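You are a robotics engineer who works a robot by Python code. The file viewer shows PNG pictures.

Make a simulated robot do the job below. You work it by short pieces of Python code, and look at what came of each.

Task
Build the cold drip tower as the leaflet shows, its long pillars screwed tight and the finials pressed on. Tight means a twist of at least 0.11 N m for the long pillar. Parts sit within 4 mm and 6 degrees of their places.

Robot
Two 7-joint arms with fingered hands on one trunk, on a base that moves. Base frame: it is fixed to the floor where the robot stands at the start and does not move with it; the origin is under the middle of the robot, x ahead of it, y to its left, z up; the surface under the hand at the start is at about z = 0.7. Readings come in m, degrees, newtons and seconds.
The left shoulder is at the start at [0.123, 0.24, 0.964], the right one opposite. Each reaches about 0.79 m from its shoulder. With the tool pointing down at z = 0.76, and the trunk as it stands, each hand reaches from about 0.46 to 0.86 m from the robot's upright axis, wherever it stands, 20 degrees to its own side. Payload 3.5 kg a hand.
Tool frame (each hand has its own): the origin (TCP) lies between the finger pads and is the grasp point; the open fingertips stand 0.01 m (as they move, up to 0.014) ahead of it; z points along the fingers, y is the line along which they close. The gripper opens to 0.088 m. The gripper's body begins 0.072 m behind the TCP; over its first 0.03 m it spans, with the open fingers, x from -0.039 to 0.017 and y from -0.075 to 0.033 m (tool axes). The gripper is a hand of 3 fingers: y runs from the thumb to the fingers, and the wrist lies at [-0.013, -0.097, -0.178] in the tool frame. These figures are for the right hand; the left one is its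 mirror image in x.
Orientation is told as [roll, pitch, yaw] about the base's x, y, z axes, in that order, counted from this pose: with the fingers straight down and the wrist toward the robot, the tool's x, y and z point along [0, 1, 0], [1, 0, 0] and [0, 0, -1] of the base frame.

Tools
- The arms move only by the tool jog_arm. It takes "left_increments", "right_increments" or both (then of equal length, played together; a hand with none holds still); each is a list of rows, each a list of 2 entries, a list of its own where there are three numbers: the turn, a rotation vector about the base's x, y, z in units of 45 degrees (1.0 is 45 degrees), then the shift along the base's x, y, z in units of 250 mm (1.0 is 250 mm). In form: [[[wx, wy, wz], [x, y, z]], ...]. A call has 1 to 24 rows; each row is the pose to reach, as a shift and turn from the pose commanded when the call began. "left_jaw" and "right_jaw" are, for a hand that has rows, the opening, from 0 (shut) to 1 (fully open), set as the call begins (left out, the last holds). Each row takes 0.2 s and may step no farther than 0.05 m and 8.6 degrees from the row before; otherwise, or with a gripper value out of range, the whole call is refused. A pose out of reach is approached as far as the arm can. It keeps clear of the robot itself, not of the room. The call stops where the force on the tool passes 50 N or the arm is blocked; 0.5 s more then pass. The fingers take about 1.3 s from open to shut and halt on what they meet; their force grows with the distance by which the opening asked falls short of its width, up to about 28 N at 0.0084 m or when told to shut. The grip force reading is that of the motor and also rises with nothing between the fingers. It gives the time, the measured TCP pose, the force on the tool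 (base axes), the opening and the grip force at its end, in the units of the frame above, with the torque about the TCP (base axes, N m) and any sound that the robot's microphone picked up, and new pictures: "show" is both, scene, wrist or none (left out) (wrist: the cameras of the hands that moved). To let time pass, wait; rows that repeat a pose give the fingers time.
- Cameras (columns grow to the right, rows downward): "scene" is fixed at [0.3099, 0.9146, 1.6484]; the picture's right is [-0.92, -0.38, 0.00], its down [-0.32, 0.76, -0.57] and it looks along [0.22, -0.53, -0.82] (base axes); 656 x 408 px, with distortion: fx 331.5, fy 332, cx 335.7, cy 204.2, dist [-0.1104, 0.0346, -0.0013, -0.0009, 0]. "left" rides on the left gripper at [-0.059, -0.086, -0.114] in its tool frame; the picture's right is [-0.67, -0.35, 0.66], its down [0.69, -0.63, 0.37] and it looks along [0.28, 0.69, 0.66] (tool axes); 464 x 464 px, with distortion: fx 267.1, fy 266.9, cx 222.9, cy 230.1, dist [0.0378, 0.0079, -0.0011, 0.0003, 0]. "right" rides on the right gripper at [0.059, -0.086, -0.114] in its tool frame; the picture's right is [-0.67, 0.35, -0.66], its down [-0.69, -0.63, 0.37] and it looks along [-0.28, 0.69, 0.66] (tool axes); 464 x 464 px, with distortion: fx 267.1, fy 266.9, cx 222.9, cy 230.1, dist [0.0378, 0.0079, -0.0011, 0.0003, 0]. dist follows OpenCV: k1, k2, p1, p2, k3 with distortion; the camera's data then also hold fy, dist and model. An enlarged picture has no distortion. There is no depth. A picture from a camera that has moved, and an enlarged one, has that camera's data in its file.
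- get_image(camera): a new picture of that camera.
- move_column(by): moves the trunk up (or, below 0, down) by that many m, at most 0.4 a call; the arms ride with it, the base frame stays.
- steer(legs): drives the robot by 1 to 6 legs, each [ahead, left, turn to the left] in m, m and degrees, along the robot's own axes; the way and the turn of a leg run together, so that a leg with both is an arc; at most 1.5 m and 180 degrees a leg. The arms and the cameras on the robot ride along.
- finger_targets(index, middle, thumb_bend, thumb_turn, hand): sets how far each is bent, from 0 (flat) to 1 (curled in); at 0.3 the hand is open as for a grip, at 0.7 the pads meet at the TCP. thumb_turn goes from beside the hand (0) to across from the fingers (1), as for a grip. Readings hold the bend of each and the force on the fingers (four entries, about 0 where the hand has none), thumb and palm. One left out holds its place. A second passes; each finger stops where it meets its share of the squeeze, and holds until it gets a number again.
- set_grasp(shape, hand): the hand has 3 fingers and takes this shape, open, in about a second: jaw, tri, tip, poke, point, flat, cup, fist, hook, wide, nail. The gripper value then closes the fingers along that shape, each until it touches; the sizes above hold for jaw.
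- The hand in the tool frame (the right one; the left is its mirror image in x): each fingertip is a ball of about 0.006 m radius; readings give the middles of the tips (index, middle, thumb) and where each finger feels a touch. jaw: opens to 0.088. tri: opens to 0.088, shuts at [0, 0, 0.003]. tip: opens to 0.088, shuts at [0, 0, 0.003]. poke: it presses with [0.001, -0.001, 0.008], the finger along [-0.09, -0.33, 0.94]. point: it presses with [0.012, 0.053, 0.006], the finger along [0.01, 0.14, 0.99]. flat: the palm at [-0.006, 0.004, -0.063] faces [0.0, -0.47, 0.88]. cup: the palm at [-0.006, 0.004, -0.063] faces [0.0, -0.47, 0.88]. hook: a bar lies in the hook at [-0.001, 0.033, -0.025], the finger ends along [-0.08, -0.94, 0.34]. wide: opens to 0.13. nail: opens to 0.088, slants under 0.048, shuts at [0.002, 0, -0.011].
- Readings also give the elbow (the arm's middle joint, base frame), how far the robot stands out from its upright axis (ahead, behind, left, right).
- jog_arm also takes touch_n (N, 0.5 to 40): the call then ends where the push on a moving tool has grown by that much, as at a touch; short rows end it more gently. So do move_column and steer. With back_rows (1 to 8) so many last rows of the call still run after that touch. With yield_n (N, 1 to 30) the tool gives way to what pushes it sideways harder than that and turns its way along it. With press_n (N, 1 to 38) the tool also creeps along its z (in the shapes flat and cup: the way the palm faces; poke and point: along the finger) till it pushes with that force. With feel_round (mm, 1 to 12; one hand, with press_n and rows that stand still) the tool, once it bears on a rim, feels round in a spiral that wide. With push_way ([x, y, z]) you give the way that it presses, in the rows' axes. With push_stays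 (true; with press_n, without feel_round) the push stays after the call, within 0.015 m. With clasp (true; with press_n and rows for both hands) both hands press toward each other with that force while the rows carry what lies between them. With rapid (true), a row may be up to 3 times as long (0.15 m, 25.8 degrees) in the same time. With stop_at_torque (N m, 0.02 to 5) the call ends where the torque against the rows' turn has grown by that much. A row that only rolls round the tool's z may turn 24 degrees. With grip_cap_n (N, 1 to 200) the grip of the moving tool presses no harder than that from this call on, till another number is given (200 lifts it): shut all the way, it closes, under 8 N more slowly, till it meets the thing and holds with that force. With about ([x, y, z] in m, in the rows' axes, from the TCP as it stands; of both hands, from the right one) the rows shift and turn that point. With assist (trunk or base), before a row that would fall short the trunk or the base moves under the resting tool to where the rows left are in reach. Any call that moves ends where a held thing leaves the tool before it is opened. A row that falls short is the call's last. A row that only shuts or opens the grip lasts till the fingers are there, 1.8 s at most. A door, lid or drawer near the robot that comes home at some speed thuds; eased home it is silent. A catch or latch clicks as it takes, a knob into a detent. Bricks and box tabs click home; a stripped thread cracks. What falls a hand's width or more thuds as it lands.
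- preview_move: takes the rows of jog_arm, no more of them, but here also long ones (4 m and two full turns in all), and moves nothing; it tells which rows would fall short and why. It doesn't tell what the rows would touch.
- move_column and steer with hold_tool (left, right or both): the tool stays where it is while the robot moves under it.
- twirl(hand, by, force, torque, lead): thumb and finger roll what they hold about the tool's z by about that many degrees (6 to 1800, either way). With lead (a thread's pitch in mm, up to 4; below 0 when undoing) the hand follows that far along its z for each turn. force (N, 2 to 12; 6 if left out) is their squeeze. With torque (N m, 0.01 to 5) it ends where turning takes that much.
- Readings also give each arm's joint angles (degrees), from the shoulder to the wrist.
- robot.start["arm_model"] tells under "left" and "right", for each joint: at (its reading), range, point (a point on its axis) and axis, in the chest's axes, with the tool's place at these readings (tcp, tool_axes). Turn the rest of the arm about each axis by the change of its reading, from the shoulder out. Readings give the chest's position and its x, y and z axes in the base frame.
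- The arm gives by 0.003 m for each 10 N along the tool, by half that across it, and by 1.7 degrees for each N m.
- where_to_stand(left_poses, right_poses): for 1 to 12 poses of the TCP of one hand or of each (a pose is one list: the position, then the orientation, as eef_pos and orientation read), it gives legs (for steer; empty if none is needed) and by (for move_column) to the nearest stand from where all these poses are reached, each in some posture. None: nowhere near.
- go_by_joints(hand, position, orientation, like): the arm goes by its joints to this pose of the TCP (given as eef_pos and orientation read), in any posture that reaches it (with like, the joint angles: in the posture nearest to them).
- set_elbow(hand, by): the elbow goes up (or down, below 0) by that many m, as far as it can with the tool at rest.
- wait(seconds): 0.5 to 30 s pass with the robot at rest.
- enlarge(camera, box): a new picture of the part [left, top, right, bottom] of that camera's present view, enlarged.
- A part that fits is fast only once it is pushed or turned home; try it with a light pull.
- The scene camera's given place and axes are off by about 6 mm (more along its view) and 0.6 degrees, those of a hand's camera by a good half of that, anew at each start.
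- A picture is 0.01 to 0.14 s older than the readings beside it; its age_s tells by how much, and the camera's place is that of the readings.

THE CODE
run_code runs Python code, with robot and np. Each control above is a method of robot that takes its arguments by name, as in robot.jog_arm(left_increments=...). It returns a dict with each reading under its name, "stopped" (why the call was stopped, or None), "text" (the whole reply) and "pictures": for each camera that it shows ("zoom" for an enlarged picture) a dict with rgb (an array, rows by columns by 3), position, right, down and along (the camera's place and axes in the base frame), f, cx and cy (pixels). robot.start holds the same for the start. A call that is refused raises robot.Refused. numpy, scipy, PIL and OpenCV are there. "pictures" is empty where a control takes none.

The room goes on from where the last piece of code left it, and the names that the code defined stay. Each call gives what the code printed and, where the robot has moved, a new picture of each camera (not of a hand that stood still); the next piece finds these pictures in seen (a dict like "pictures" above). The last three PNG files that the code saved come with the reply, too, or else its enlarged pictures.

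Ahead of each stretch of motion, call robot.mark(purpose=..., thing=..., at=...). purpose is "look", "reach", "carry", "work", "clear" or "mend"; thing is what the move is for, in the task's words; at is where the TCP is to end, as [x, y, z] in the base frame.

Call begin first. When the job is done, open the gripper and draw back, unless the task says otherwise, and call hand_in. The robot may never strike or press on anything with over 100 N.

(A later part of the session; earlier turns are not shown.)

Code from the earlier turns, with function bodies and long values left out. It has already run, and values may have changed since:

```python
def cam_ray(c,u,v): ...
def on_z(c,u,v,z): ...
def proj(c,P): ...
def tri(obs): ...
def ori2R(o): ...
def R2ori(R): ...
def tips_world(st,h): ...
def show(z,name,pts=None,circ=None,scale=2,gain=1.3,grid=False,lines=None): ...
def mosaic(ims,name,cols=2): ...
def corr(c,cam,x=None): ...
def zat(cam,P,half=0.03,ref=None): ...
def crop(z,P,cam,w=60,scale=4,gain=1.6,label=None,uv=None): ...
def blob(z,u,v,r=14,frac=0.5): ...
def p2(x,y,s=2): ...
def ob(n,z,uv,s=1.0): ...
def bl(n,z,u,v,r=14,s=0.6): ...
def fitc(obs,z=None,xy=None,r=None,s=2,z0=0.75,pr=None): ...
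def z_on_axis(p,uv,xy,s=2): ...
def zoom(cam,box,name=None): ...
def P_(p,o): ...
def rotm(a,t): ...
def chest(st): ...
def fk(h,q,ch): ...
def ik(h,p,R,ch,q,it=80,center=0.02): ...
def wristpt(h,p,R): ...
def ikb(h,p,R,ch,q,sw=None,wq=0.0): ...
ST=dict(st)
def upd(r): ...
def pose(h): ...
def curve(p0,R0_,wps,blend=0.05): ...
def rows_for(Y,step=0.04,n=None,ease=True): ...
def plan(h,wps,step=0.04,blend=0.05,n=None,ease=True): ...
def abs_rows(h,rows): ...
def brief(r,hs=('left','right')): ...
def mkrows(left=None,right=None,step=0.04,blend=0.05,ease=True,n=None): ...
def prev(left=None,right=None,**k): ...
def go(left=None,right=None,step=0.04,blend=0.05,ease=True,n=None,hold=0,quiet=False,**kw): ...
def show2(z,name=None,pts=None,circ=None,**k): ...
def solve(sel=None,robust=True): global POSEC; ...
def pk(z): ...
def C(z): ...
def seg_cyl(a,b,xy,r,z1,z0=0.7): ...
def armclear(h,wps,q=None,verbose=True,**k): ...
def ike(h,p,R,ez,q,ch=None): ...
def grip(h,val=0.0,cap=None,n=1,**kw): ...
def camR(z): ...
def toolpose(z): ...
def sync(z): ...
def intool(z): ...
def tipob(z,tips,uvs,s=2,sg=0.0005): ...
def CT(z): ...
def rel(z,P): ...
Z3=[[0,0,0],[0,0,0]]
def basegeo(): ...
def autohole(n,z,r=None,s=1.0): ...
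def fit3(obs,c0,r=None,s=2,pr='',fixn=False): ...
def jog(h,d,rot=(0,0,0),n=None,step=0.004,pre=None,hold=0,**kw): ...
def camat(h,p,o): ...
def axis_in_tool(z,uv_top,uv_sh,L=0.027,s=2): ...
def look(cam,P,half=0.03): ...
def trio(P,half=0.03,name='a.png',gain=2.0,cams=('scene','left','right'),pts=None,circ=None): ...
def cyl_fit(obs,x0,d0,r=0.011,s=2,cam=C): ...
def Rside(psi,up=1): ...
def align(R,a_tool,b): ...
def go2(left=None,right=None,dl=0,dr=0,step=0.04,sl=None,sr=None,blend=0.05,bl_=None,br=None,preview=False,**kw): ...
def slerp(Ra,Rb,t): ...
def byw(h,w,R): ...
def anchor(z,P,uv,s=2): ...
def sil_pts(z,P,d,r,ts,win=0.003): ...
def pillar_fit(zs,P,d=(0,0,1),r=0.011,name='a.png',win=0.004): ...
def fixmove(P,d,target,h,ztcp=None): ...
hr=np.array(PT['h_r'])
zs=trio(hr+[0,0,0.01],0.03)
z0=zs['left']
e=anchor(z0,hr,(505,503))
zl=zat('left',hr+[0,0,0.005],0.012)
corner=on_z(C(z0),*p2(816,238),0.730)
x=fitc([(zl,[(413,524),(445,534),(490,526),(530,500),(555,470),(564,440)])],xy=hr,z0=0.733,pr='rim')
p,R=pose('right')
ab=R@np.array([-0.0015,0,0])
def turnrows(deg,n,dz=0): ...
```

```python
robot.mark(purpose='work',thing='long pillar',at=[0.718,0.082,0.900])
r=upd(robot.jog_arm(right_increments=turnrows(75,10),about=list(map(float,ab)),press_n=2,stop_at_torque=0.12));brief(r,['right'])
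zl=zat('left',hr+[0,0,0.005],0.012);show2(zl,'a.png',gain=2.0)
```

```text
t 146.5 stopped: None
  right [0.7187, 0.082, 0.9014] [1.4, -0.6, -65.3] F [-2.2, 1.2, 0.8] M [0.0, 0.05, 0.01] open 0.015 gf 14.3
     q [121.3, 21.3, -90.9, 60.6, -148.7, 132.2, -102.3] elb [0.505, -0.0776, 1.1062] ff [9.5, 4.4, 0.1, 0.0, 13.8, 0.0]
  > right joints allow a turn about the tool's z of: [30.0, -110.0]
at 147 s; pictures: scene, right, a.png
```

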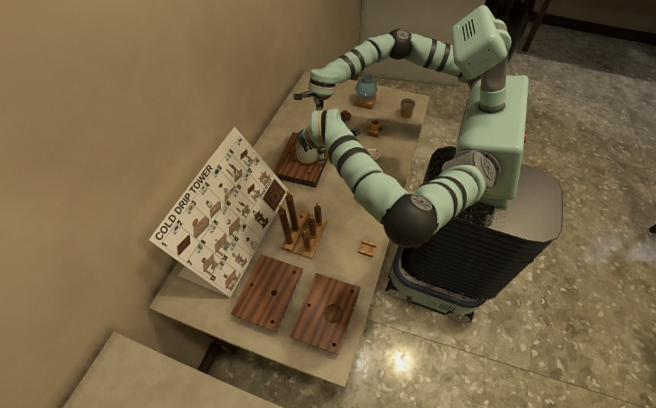

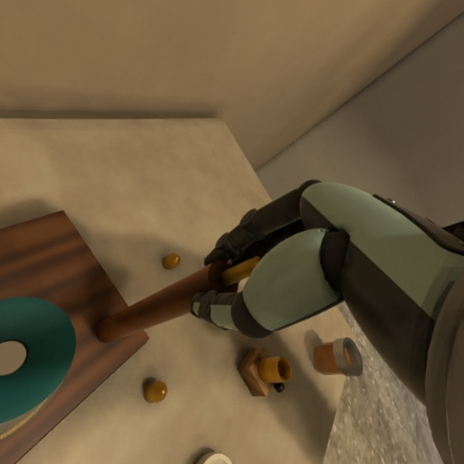

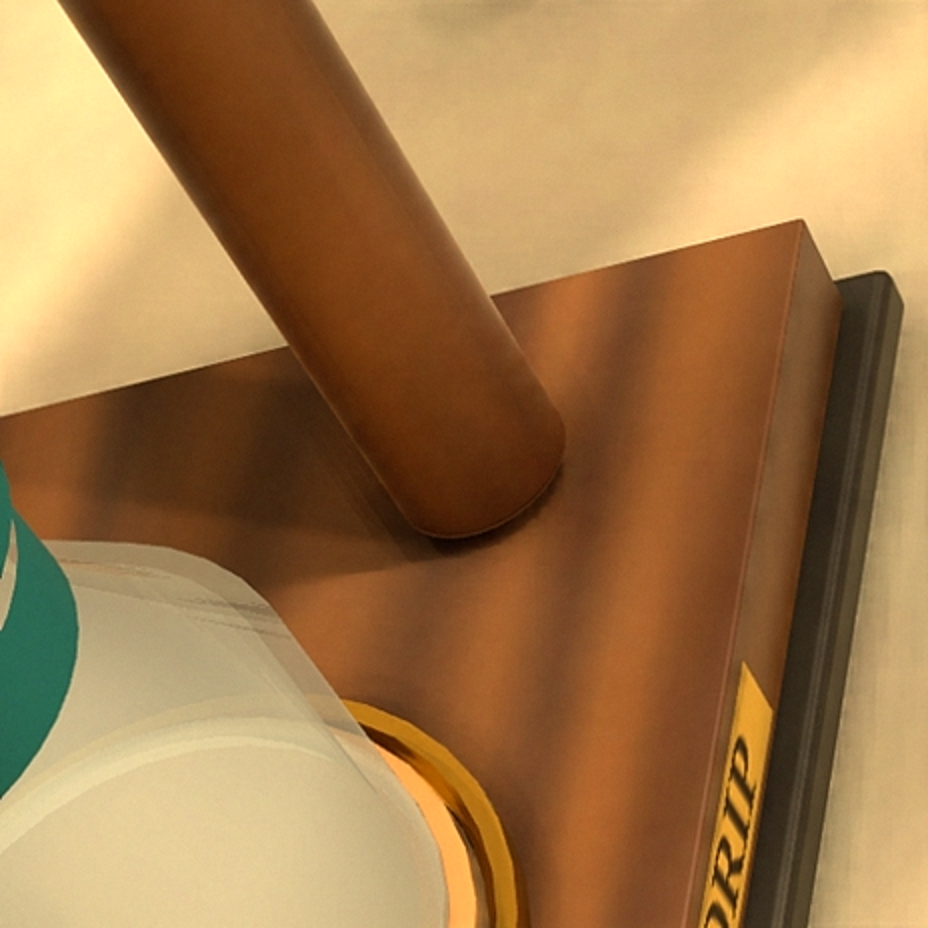

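```python
p,R=pose('right')
robot.mark(purpose='reach',thing='long pillar',at=[0.718,0.082,0.925])
wps=[(np.array([0.7182,0.082,0.912]),[0.5,-0.3,-55]),(np.array([0.7182,0.082,0.950]),[0,0,-5])]
rows=[Z3]*2+plan('right',wps,0.03,0.02)
print(len(rows))
r=upd(robot.jog_arm(right_increments=rows,right_jaw=0.45));brief(r,['right'])
r=upd(robot.set_grasp(shape='tip',hand='right'));brief(r,['right']);print(r['right_fingertips'])
top=np.array([hr[0],hr[1],0.9377])
zs=trio(top-[0,0,0.01],0.035,pts=[top,top-[0,0,0.027]])
```

```text
16
t 151.1 stopped: None
  right [0.72, 0.0823, 0.9488] [0.0, 0.0, -4.9] F [0.6, 0.4, -0.4] M [-0.04, -0.01, -0.03] open 0.0387 gf 0.0
     q [120.0, 42.2, -82.6, 87.7, -137.6, 95.2, -129.1] elb [0.4966, -0.1851, 1.1331] ff [0.0, 0.0, 0.0, 0.1, 0.0, 0.0]
  > right joints allow a turn about the tool's z of: [80.0, -40.0]
t 152.0 stopped: None
  right [0.7197, 0.0825, 0.949] [0.1, -0.1, -5.0] F [0.0, 0.4, 0.2] M [-0.01, -0.05, -0.01] open 0.0804 gf 0.0
     q [120.1, 42.2, -82.6, 87.7, -137.6, 95.3, -129.0] elb [0.4966, -0.1851, 1.1331] ff [0.0, 0.1, 0.1, 0.0, 0.0, 0.0]
[[-0.0003, 0.0463, 0.0039], [-0.0088, -0.0034, -0.0369], [0.0005, -0.05, 0.0014]]
at 153 s; pictures: scene, right, a.png, b.png, c.png
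```

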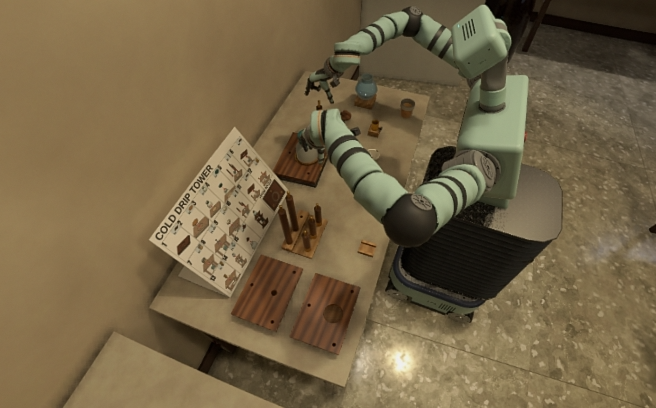

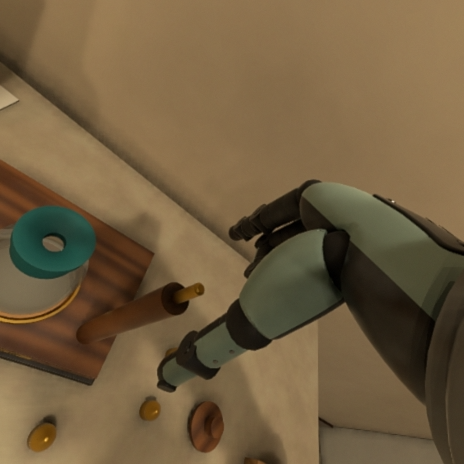

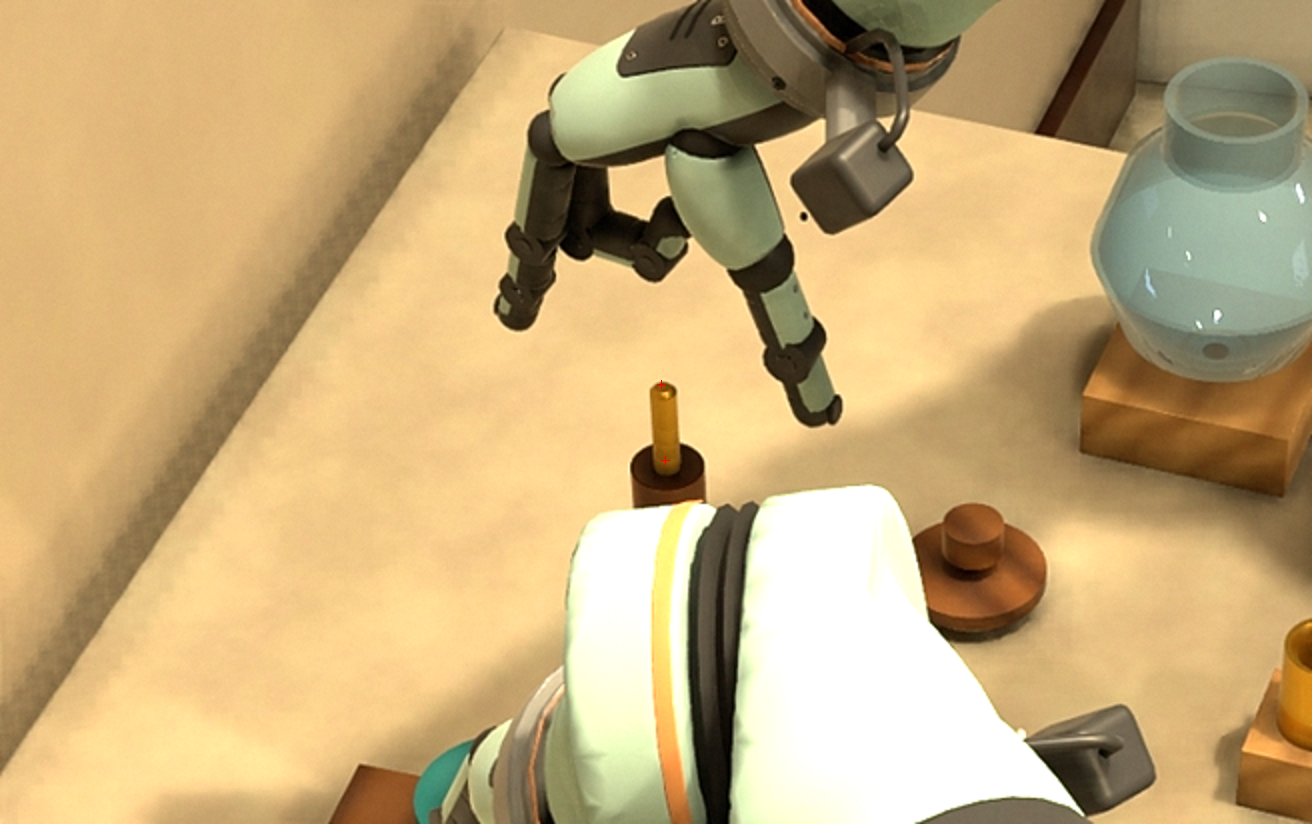

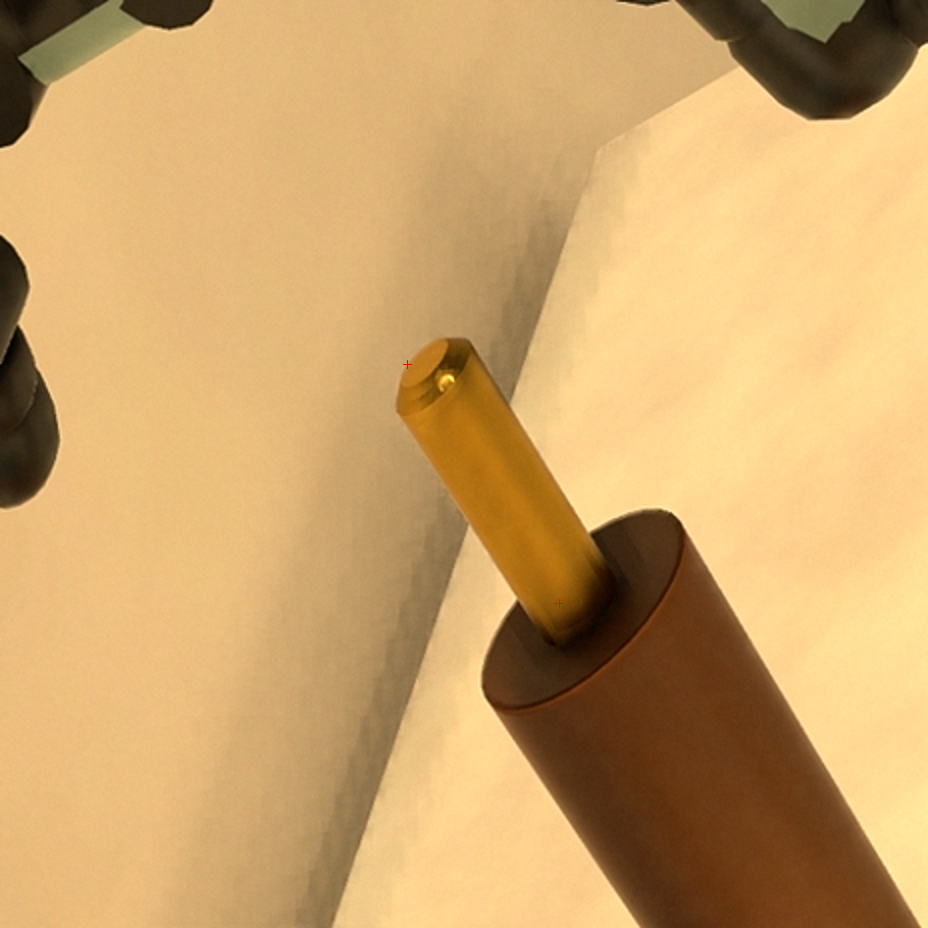

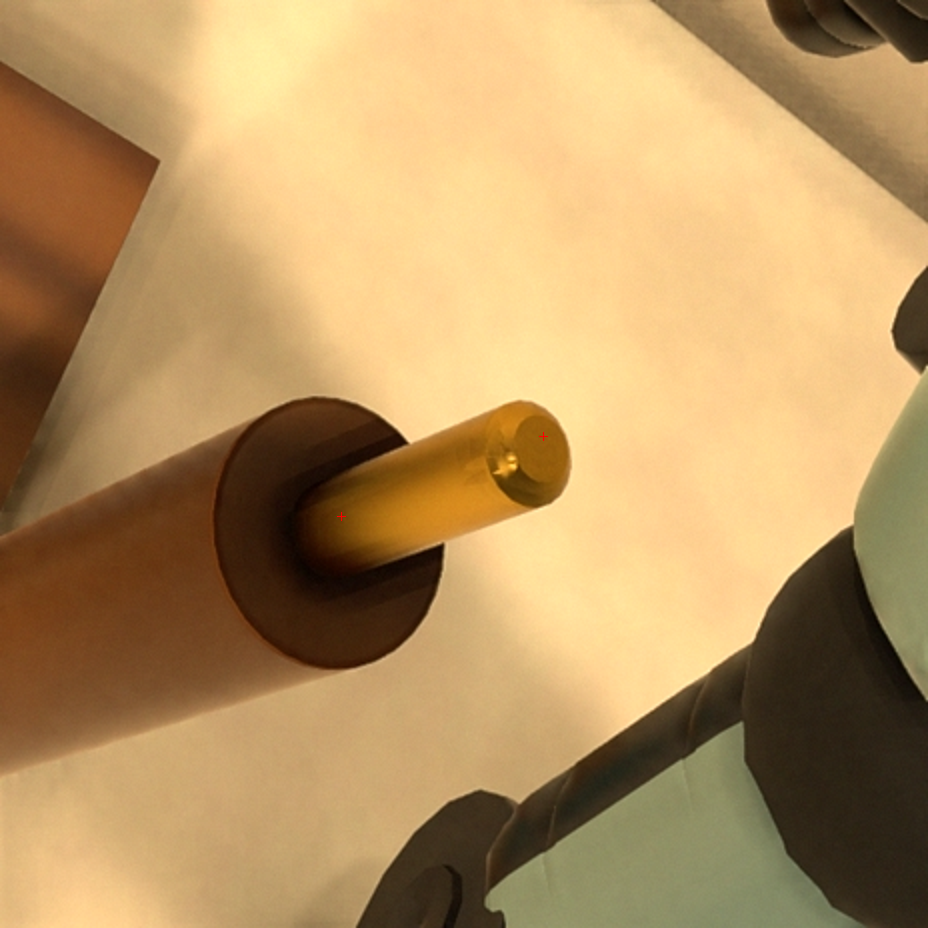

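```python
ob_=[(C(zs['right']),p2(543,449)),(C(zs['left']),p2(426,366)),(C(zs['scene']),p2(663,389))]
try:
    T=tri(ob_);print(T)
except Exception as e: print(e)
for zz in (0.936,0.937,0.938):
    P=on_z(C(zs['right']),*p2(543,449),zz);print(zz,P,rel(zs['right'],P))
print(toolpose(zs['right']))
```

```text
not enough values to unpack (expected 3, got 2)
0.936 [0.7192 0.0809 0.936 ] [-0.0004 -0.0002  0.0128]
0.937 [0.7186 0.0815 0.937 ] [ 0.0001 -0.0009  0.0118]
0.938 [0.718 0.082 0.938] [ 0.0006 -0.0016  0.0108]
(array([0.7195, 0.0813, 0.9488]), array([[ 0.0891,  0.996 ,  0.0016],
       [ 0.996 , -0.0891,  0.0007],
       [ 0.0009,  0.0016, -1.    ]]))
at 153 s; pictures: none, as the robot has not moved
```

```python
r=jog('right',[-0.0008,0,-0.0225],n=5,right_jaw=0.2)
robot.mark(purpose='work',thing='long pillar',at=[0.7185,0.082,0.923])
r=upd(robot.twirl(hand='right',by=1440,force=8,torque=0.15,lead=1.25));brief(r,['right']);print(r['right_fingertips'])
zl=zat('left',hr+[0,0,0.005],0.012);show2(zl,'a.png',gain=2.0)
z=zat('left',top,0.04);show2(z,'b.png',gain=2.0)
```

```text
t 156.5 stopped: None
  right [0.718, 0.0818, 0.927] [0.0, -0.1, -5.0] F [-0.1, 0.5, -0.6] M [0.03, -0.01, 0.04] open 0.0218 gf 0.7
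     q [118.0, 42.1, -83.4, 89.2, -139.2, 93.8, -126.4] elb [0.4973, -0.1874, 1.1225] ff [0.0, 0.0, 0.0, 0.0, 0.1, 0.0]
  > right joints allow a turn about the tool's z of: [80.0, -40.0]
t 194.0 stopped: the grip shut on nothing
  right [0.7184, 0.0819, 0.927] [0.2, 0.0, -4.8] F [0.4, -0.4, -0.5] M [0.0, -0.02, -0.02] open 0.0009 gf 9.0
     q [124.7, 42.3, -93.1, 89.2, -130.0, 85.0, -121.0] elb [0.487, -0.1815, 1.1471] ff [9.8, 0.1, 0.0, 0.0, 9.1, 0.0]
  > fingers rolled: 239.0
  > strokes: 5
  > stopped: the grip shut on nothing
[[0.001, 0.0071, 0.0046], [-0.007, -0.0034, -0.0486], [0.0002, -0.0074, 0.0031]]
at 194 s; pictures: scene, right, a.png, b.png
```

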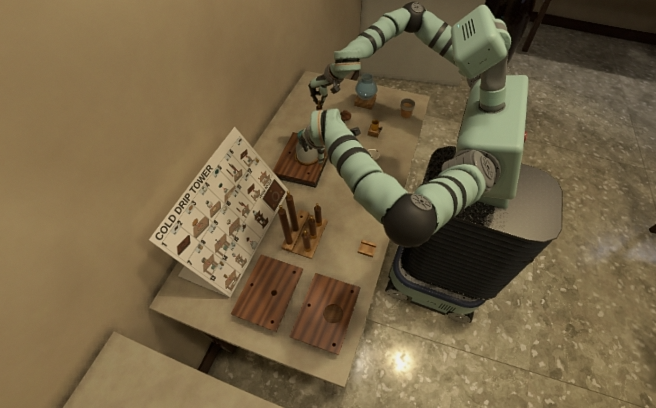

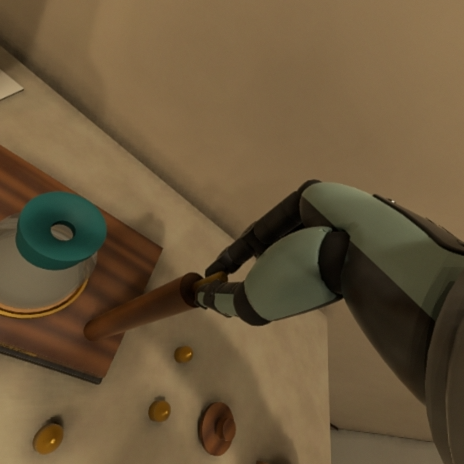

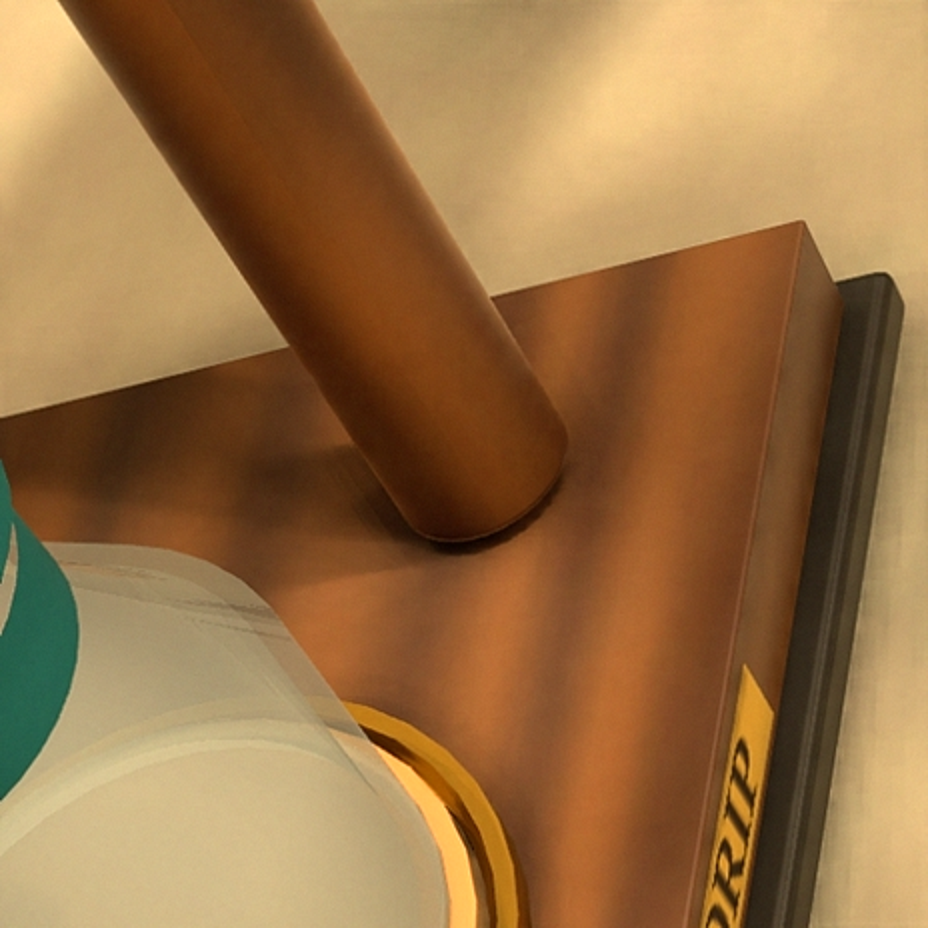

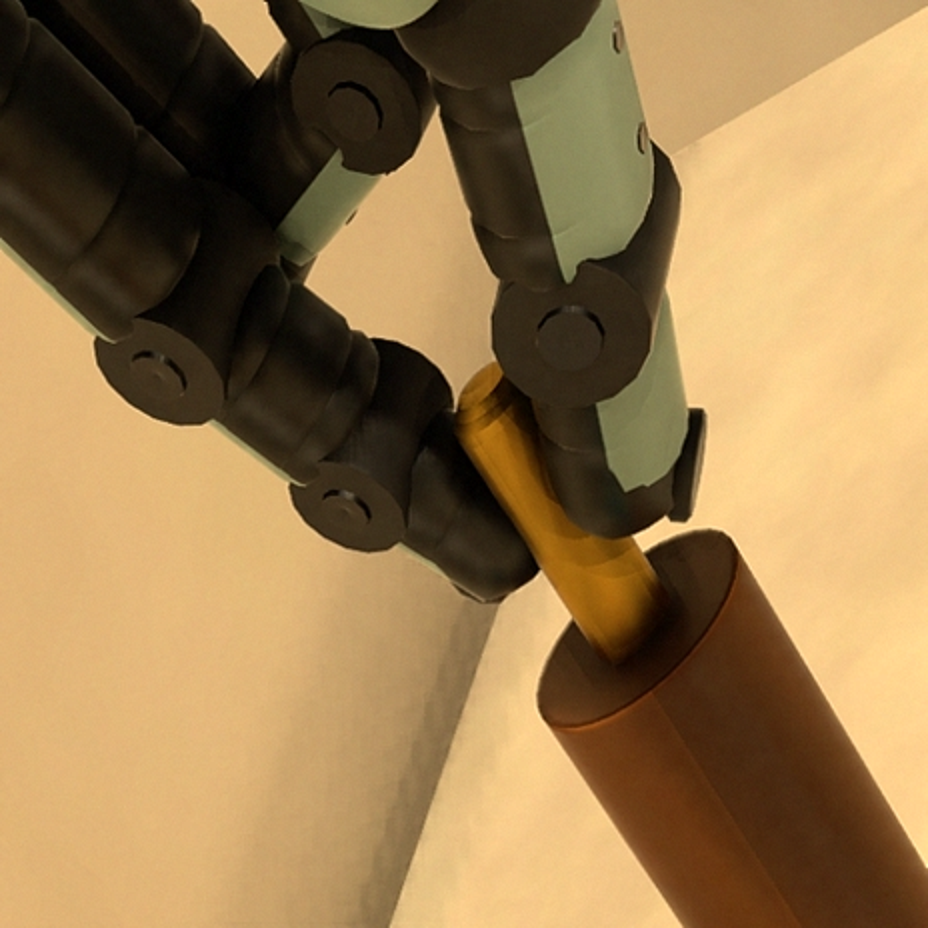

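```python
anchor(zl,corner,(802,221))
x=fitc([(zl,[(417,533),(448,542),(492,534),(532,509),(558,478),(568,445)])],xy=hr,z0=0.733,pr='rim')
show2(zl,'a.png',gain=2.0,circ=[((hr[0],hr[1],x[2]),x[3])])
for a in (None,[0,-0.0015,0]):
    try:
        kw={} if a is None else dict(about=a)
        print(robot.preview_move(right_increments=turnrows(80,4),**kw)['text'])
    except Exception as e: print('ref',e)
print(r['text'])
```

```text
rim [0.719  0.0822 0.7335 0.011 ] rms mm 0.05
every row is in reach
right fingertips at the last pose, as now bent (base frame): [[0.72, 0.074, 0.923], [0.711, 0.084, 0.976], [0.718, 0.089, 0.924]]
every row is in reach
right fingertips at the last pose, as now bent (base frame): [[0.722, 0.073, 0.923], [0.712, 0.082, 0.976], [0.719, 0.088, 0.924]]
time: 194.0
left_eef_pos: [0.609, 0.3492, 0.9791]
left_orientation: [0.2, -0.2, -35.3]
left_wrist_force: [-0.3, 1.0, -0.3]
left_mean force: [-0.05, 0.04, -0.04]
left_moment: [-0.02, -0.02, -0.01]
left_opening: 0.0477
left_gripper_force: 0.1
left_shape: jaw
left_bend: [0.48, 0.49, 0.48, 1.0]
left_finger forces: [0.0, 0.1, 0.0, 0.1, 0.1, 0.0]
left_fingertips: [[-0.0052, 0.0294, 0.0031], [0.0103, 0.0296, 0.0044], [0.0, -0.0309, 0.0026]]
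left_joint angles: [149.0, 95.5, -121.2, 117.4, 123.0, -55.9, 24.4]
left_elbow: [0.3025, 0.589, 1.1756]
right_eef_pos: [0.7184, 0.0819, 0.927]
right_orientation: [0.2, 0.0, -4.8]
right_wrist_force: [0.4, -0.4, -0.5]
right_mean force: [0.72, -0.63, -0.03]
right_moment: [0.0, -0.02, -0.02]
right_opening: 0.0009
right_gripper_force: 9.0
right_shape: tip
right_bend: [0.67, 1.0, 0.69, 1.0]
right_finger forces: [9.8, 0.1, 0.0, 0.0, 9.1, 0.0]
right_fingertips: [[0.001, 0.0071, 0.0046], [-0.007, -0.0034, -0.0486], [0.0002, -0.0074, 0.0031]]
right_touch: [[0.0012, 0.0036, 0.0052], -, [0.0, -0.0036, 0.0024]]
right_joint angles: [124.7, 42.3, -93.1, 89.2, -130.0, 85.0, -121.0]
right_elbow: [0.487, -0.1815, 1.1471]
trunk travel left (down, up): [-0.118, 0.337]
robot x, y, heading: [0.0886, 0.1028, 0.2]
stands out: [0.665, 0.26, 0.565, 0.347]
chest position: [0.153, 0.1021, 1.0298]
chest axes: [[0.9546, 0.0013, -0.298], [-0.0017, 1.0, -0.001], [0.298, 0.0014, 0.9546]]
fingers rolled: 239.0
strokes: 5
stopped: the grip shut on nothing
at 194 s; pictures: scene, a.png
```

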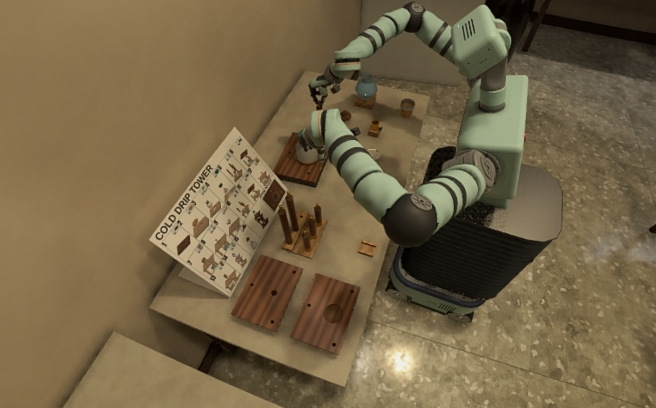

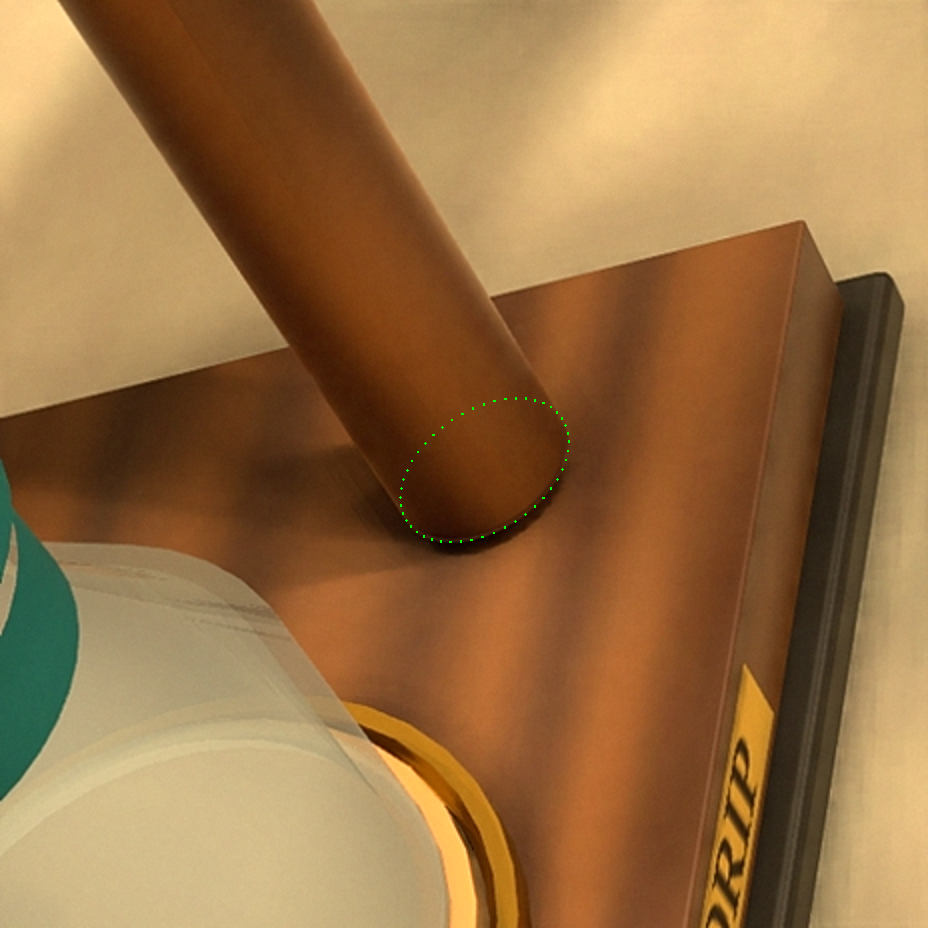

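```python
robot.mark(purpose='reach',thing='long pillar',at=[0.718,0.082,0.899])
AX1=np.array([0.7186,0.0818])
def axpose(h,ax,z,yaw,pitch=0,roll=0):
    o=[roll,pitch,yaw];R=ori2R(o);off=R@np.array([-0.0015 if h=='right' else 0.0015,0,0])
    return (np.array([ax[0]-off[0],ax[1]-off[1],z]),o)
rows=[Z3]*1+plan('right',[(np.array([0.7184,0.0819,0.949]),[0,0,8])],0.03,0.02)
r=upd(robot.jog_arm(right_increments=rows,right_jaw=0.3));brief(r,['right'])
r=upd(robot.set_grasp(shape='jaw',hand='right'))
r=go(right=[axpose('right',AX1,0.900,28)],right_jaw=0.37,step=0.03)
print(r['right_fingertips'])
r=grip('right',0.0,9,n=1)
print(r['right_touch'],r.get('right_mean force'))
```

```text
t 196.7 stopped: None
  right [0.7171, 0.0803, 0.9485] [0.3, -0.2, 8.1] F [0.3, -0.1, 0.2] M [0.0, -0.02, -0.04] open 0.0265 gf 0.1
     q [124.0, 46.4, -89.9, 90.2, -124.8, 78.2, -133.3] elb [0.4846, -0.2036, 1.152] ff [0.0, 0.0, 0.1, 0.0, 0.1, 0.0]
  > right joints allow a turn about the tool's z of: [90.0, -30.0]
t 199.4 stopped: None
  right [0.7181, 0.0823, 0.8991] [0.0, 0.2, 28.2] F [0.1, 0.0, 0.0] M [0.0, -0.01, 0.03] open 0.0311 gf 0.0
     q [115.3, 48.6, -87.4, 91.3, -119.2, 63.6, -149.6] elb [0.4911, -0.2241, 1.1132] ff [0.0, 0.0, 0.0, 0.0, 0.0, 0.0]
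  > right joints allow a turn about the tool's z of: [110.0, -10.0]
[[0.0057, 0.0209, 0.003], [-0.0102, 0.0217, 0.003], [-0.0008, -0.0205, 0.0022]]
t 200.7 stopped: None
  right [0.7185, 0.0824, 0.8989] [0.0, 0.2, 28.1] F [1.1, 1.2, 0.9] M [-0.01, 0.0, 0.01] open 0.0161 gf 6.3
     q [115.3, 48.6, -87.4, 91.3, -119.3, 63.6, -149.5] elb [0.4911, -0.2241, 1.1132] ff [4.3, 1.5, 0.0, 0.0, 4.6, 0.0]
  > right joints allow a turn about the tool's z of: [110.0, -10.0]
   tips [[0.0054, 0.0141, 0.0045], [-0.0104, 0.0128, 0.0026], [-0.0003, -0.0145, 0.0017]]
[[0.0034, 0.0118, 0.0044], [-0.0072, 0.0093, 0.0028], [0.0002, -0.0116, 0.002]] [0.72, 0.29, 0.5]
at 201 s; pictures: scene, right
```

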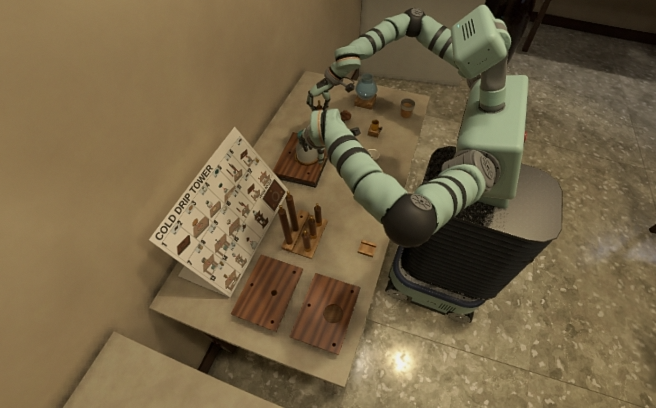

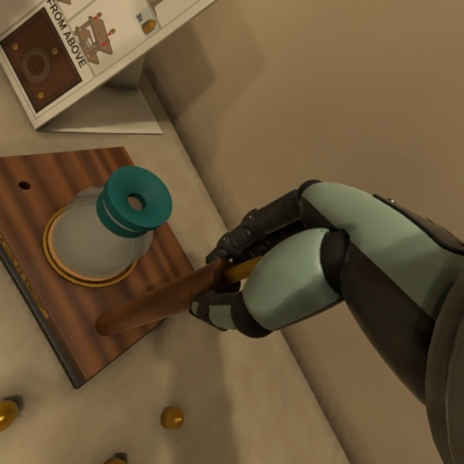

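```python
def about_of(h):
    p,R=pose(h);return list(map(float,R@np.array([-0.0015 if h=='right' else 0.0015,0,0])))
def easerows(deg,n,dz=0):
    w=np.array([0.5]+[1]*(n-2)+[0.5]);t=np.cumsum(w)/w.sum()
    return [[[0,0,float(-deg*s/45)],[0,0,float(dz*s/.25)]] for s in t]
def line(r,h): print('t',r['time'],r[h+'_eef_pos'],r[h+'_orientation'],'F',r[h+'_wrist_force'],'M',r[h+'_moment'],'op',r[h+'_opening'],'gf',r[h+'_gripper_force'],'| stop:',r['stopped'],*[l for l in r['text'].split('\n') if 'sound' in l or 'click' in l or 'crack' in l or 'torque' in l])
def stroke(h,deg,n=9,dz=-0.0004,tq=0.08,**kw):
    r=upd(robot.jog_arm(**{h+'_increments':easerows(deg,n,dz)},about=about_of(h),stop_at_torque=tq,**kw));line(r,h);return r
robot.mark(purpose='work',thing='long pillar',at=[0.718,0.082,0.896])
r=stroke('right',104,9)
BOX=None
zl2=zat('left',hr+[0,0,0.005],0.012);show2(zl2,'a.png',gain=2.0)
```

```text
t 203.0 [0.7193, 0.0815, 0.8984] [-0.2, 0.1, -76.1] F [-2.7, -0.7, -0.9] M [0.03, -0.04, 0.07] op 0.0135 gf 9.1 | stop: None
at 203 s; pictures: scene, right, a.png
```

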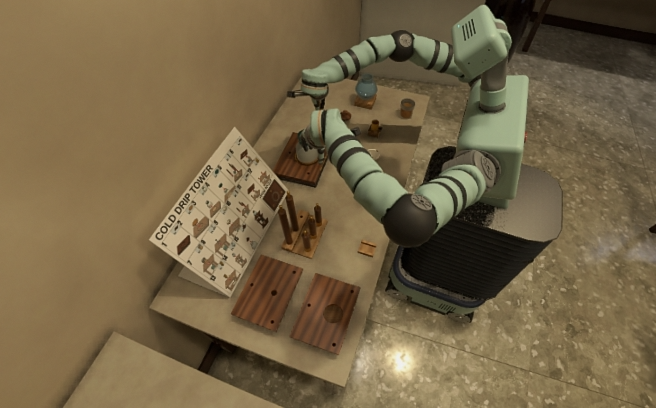

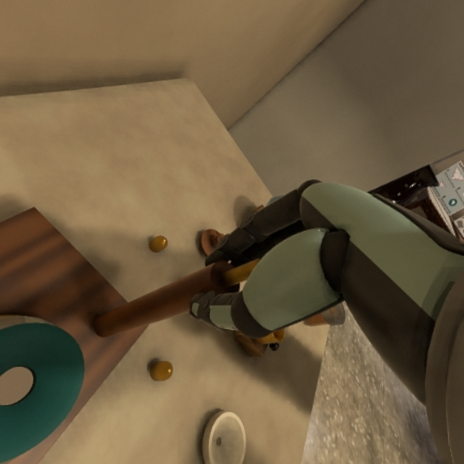

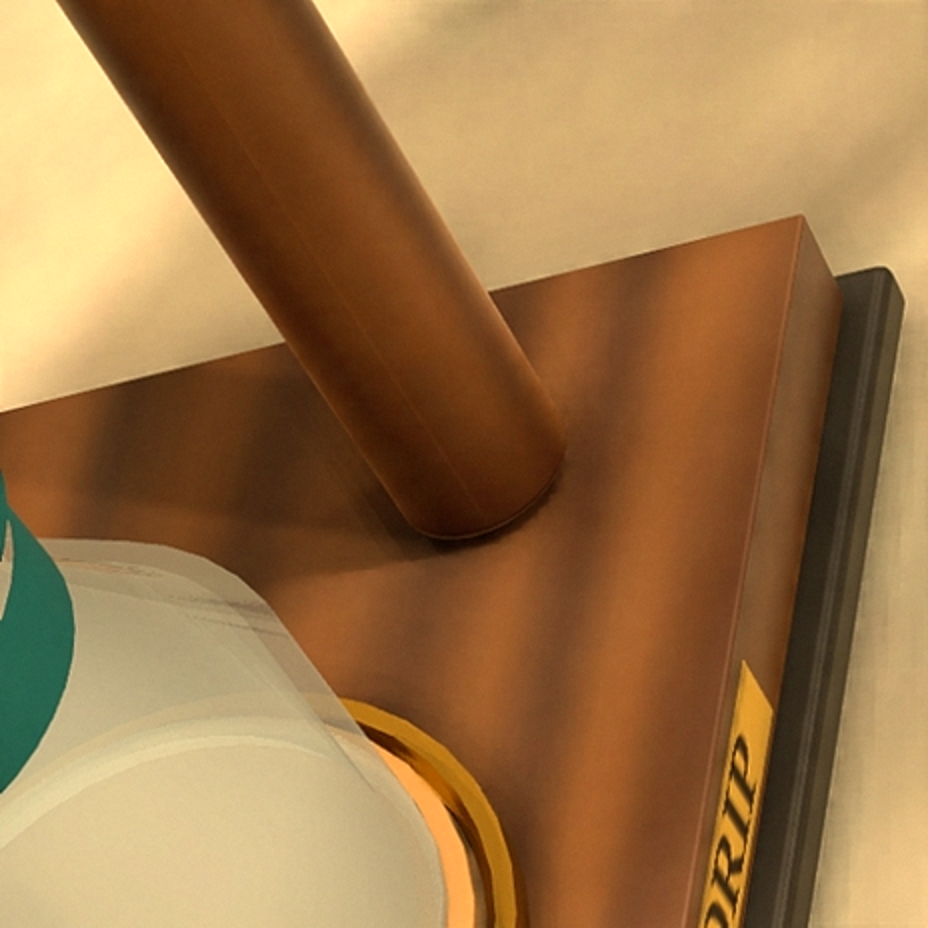

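```python
OFF={'right':-0.0008,'left':0.0008}
def about_of(h):
    p,R=pose(h);return list(map(float,R@np.array([OFF[h],0,0])))
def back(h,ax,z,yaw,n=7,jaw=0.37):
    p,R=pose(h);a=np.array(about_of(h));d=np.array([ax[0],ax[1],z])-(p+a)
    deg=yaw-ST[h+'_orientation'][2]
    w=np.array([0.5]+[1]*(n-2)+[0.5]);t=np.cumsum(w)/w.sum()
    rows=[Z3]+[[[0,0,float(deg*s/45)],list(map(float,d*s/.25))] for s in t]
    r=upd(robot.jog_arm(**{h+'_increments':rows,h+'_jaw':jaw},about=list(map(float,a))));line(r,h);return r
def stroke(h,deg,n=9,dz=-0.0005,tq=0.08,cap=9,pre=3,**kw):
    r=upd(robot.jog_arm(**{h+'_increments':[Z3]*pre+easerows(deg,n,dz),h+'_jaw':0.0},grip_cap_n=cap,about=about_of(h),stop_at_torque=tq,**kw));line(r,h);return r
AX1=np.array([0.7183,0.0818])
for i in range(3):
    back('right',AX1,0.8985-0.0005*i,28)
    r=stroke('right',104)
    if r['stopped']: break
zl2=zat('left',hr+[0,0,0.005],0.012);show2(zl2,'a.png',gain=2.0)
```

```text
t 206.2 [0.7186, 0.0817, 0.8991] [0.0, 0.2, 28.2] F [-0.2, 0.7, -0.4] M [-0.01, -0.02, -0.04] op 0.03 gf 0.0 | stop: None
t 209.4 [0.7184, 0.0803, 0.8984] [-0.3, 0.2, -75.9] F [-1.8, -2.5, 0.8] M [-0.04, 0.03, -0.01] op 0.0107 gf 9.0 | stop: None
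t 212.5 [0.7188, 0.0838, 0.8984] [-0.2, 0.2, 28.2] F [-0.1, 1.0, 0.3] M [0.02, 0.0, -0.03] op 0.0319 gf 0.0 | stop: None
t 216.0 [0.7204, 0.082, 0.8975] [0.2, 0.0, -76.1] F [-2.4, -3.4, 0.7] M [-0.04, 0.0, 0.05] op 0.0137 gf 9.0 | stop: None
t 219.5 [0.7167, 0.0847, 0.8978] [-0.3, 0.2, 28.3] F [0.0, 0.9, 0.3] M [-0.02, 0.01, 0.03] op 0.0326 gf 0.0 | stop: None
t 222.9 [0.7196, 0.084, 0.898] [0.2, -0.1, -75.8] F [3.8, -1.6, -0.2] M [0.01, -0.03, 0.06] op 0.0166 gf 9.4 | stop: None
at 223 s; pictures: scene, right, a.png
```

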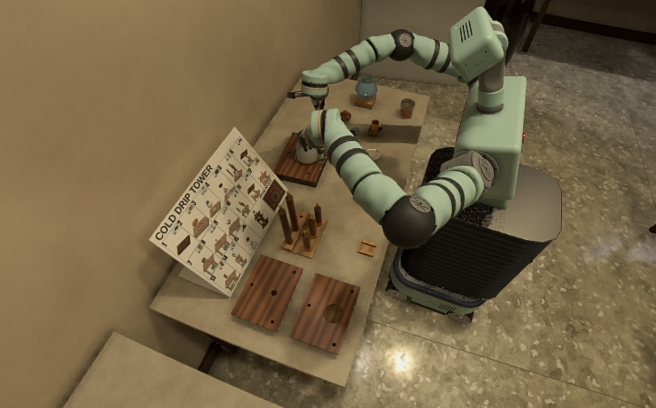

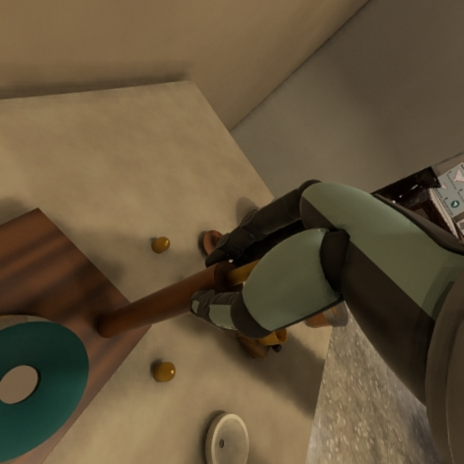

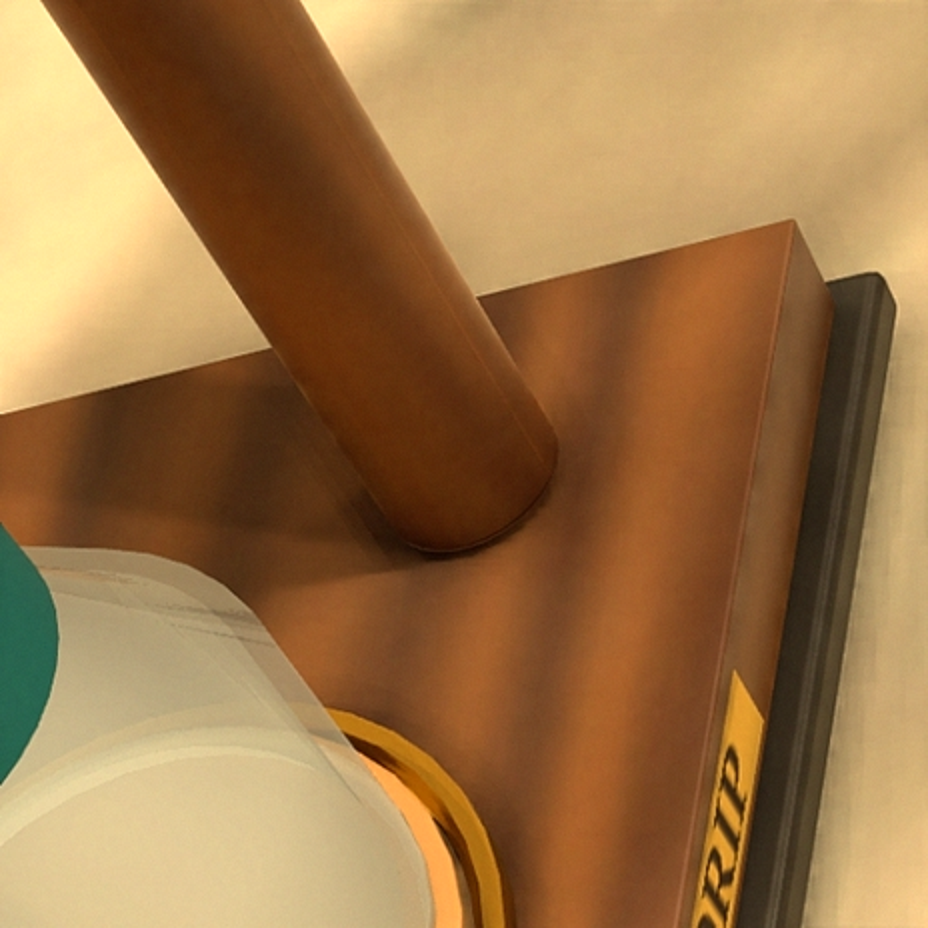

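```python
def back(h,deg,d=(0,0,0),n=7,jaw=0.37):
    d=np.array(d,float)
    w=np.array([0.5]+[1]*(n-2)+[0.5]);t=np.cumsum(w)/w.sum()
    rows=[Z3]+[[[0,0,float(deg*s/45)],list(map(float,d*s/.25))] for s in t]
    r=upd(robot.jog_arm(**{h+'_increments':rows,h+'_jaw':jaw},about=about_of(h)));line(r,h);return r
for i in range(4):
    back('right',104,(0,-0.001,0) if i==0 else (0,0,0))
    r=stroke('right',104,n=10)
    if r['stopped']: print(r['text']);break
zl2=zat('left',hr+[0,0,0.005],0.012);show2(zl2,'a.png',gain=2.0)
```

```text
t 225.9 [0.717, 0.0829, 0.8961] [0.2, 0.4, 28.1] F [0.6, 0.1, 0.7] M [0.02, -0.05, 0.0] op 0.0335 gf 0.0 | stop: None
t 229.5 [0.7191, 0.0829, 0.8965] [0.0, -0.1, -76.0] F [-0.2, -1.9, 0.5] M [-0.04, -0.01, 0.04] op 0.0159 gf 9.2 | stop: None
t 232.4 [0.7181, 0.0825, 0.8968] [-0.3, 0.1, 28.4] F [0.1, 0.2, 0.9] M [-0.01, 0.01, -0.03] op 0.0328 gf 0.1 | stop: None
t 236.1 [0.7195, 0.0846, 0.8967] [0.3, 0.1, -76.1] F [0.2, -2.5, 0.6] M [0.0, -0.03, 0.04] op 0.0148 gf 9.1 | stop: None
t 239.0 [0.7183, 0.0829, 0.8974] [-0.4, 0.0, 28.6] F [-0.2, 0.4, -0.1] M [0.0, 0.0, 0.01] op 0.0317 gf 0.0 | stop: None
t 242.9 [0.7188, 0.0833, 0.8951] [0.1, 0.2, -75.7] F [0.7, -2.3, 0.5] M [-0.01, 0.03, 0.01] op 0.0148 gf 9.0 | stop: None
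t 245.8 [0.7173, 0.0833, 0.8953] [0.0, 0.0, 28.4] F [0.2, -0.1, -0.6] M [0.01, 0.0, 0.01] op 0.0333 gf 0.0 | stop: None
t 249.6 [0.7191, 0.0825, 0.8961] [0.2, 0.1, -75.8] F [1.3, -2.2, 1.4] M [0.0, 0.01, 0.03] op 0.0153 gf 8.7 | stop: None
at 250 s; pictures: scene, a.png
```

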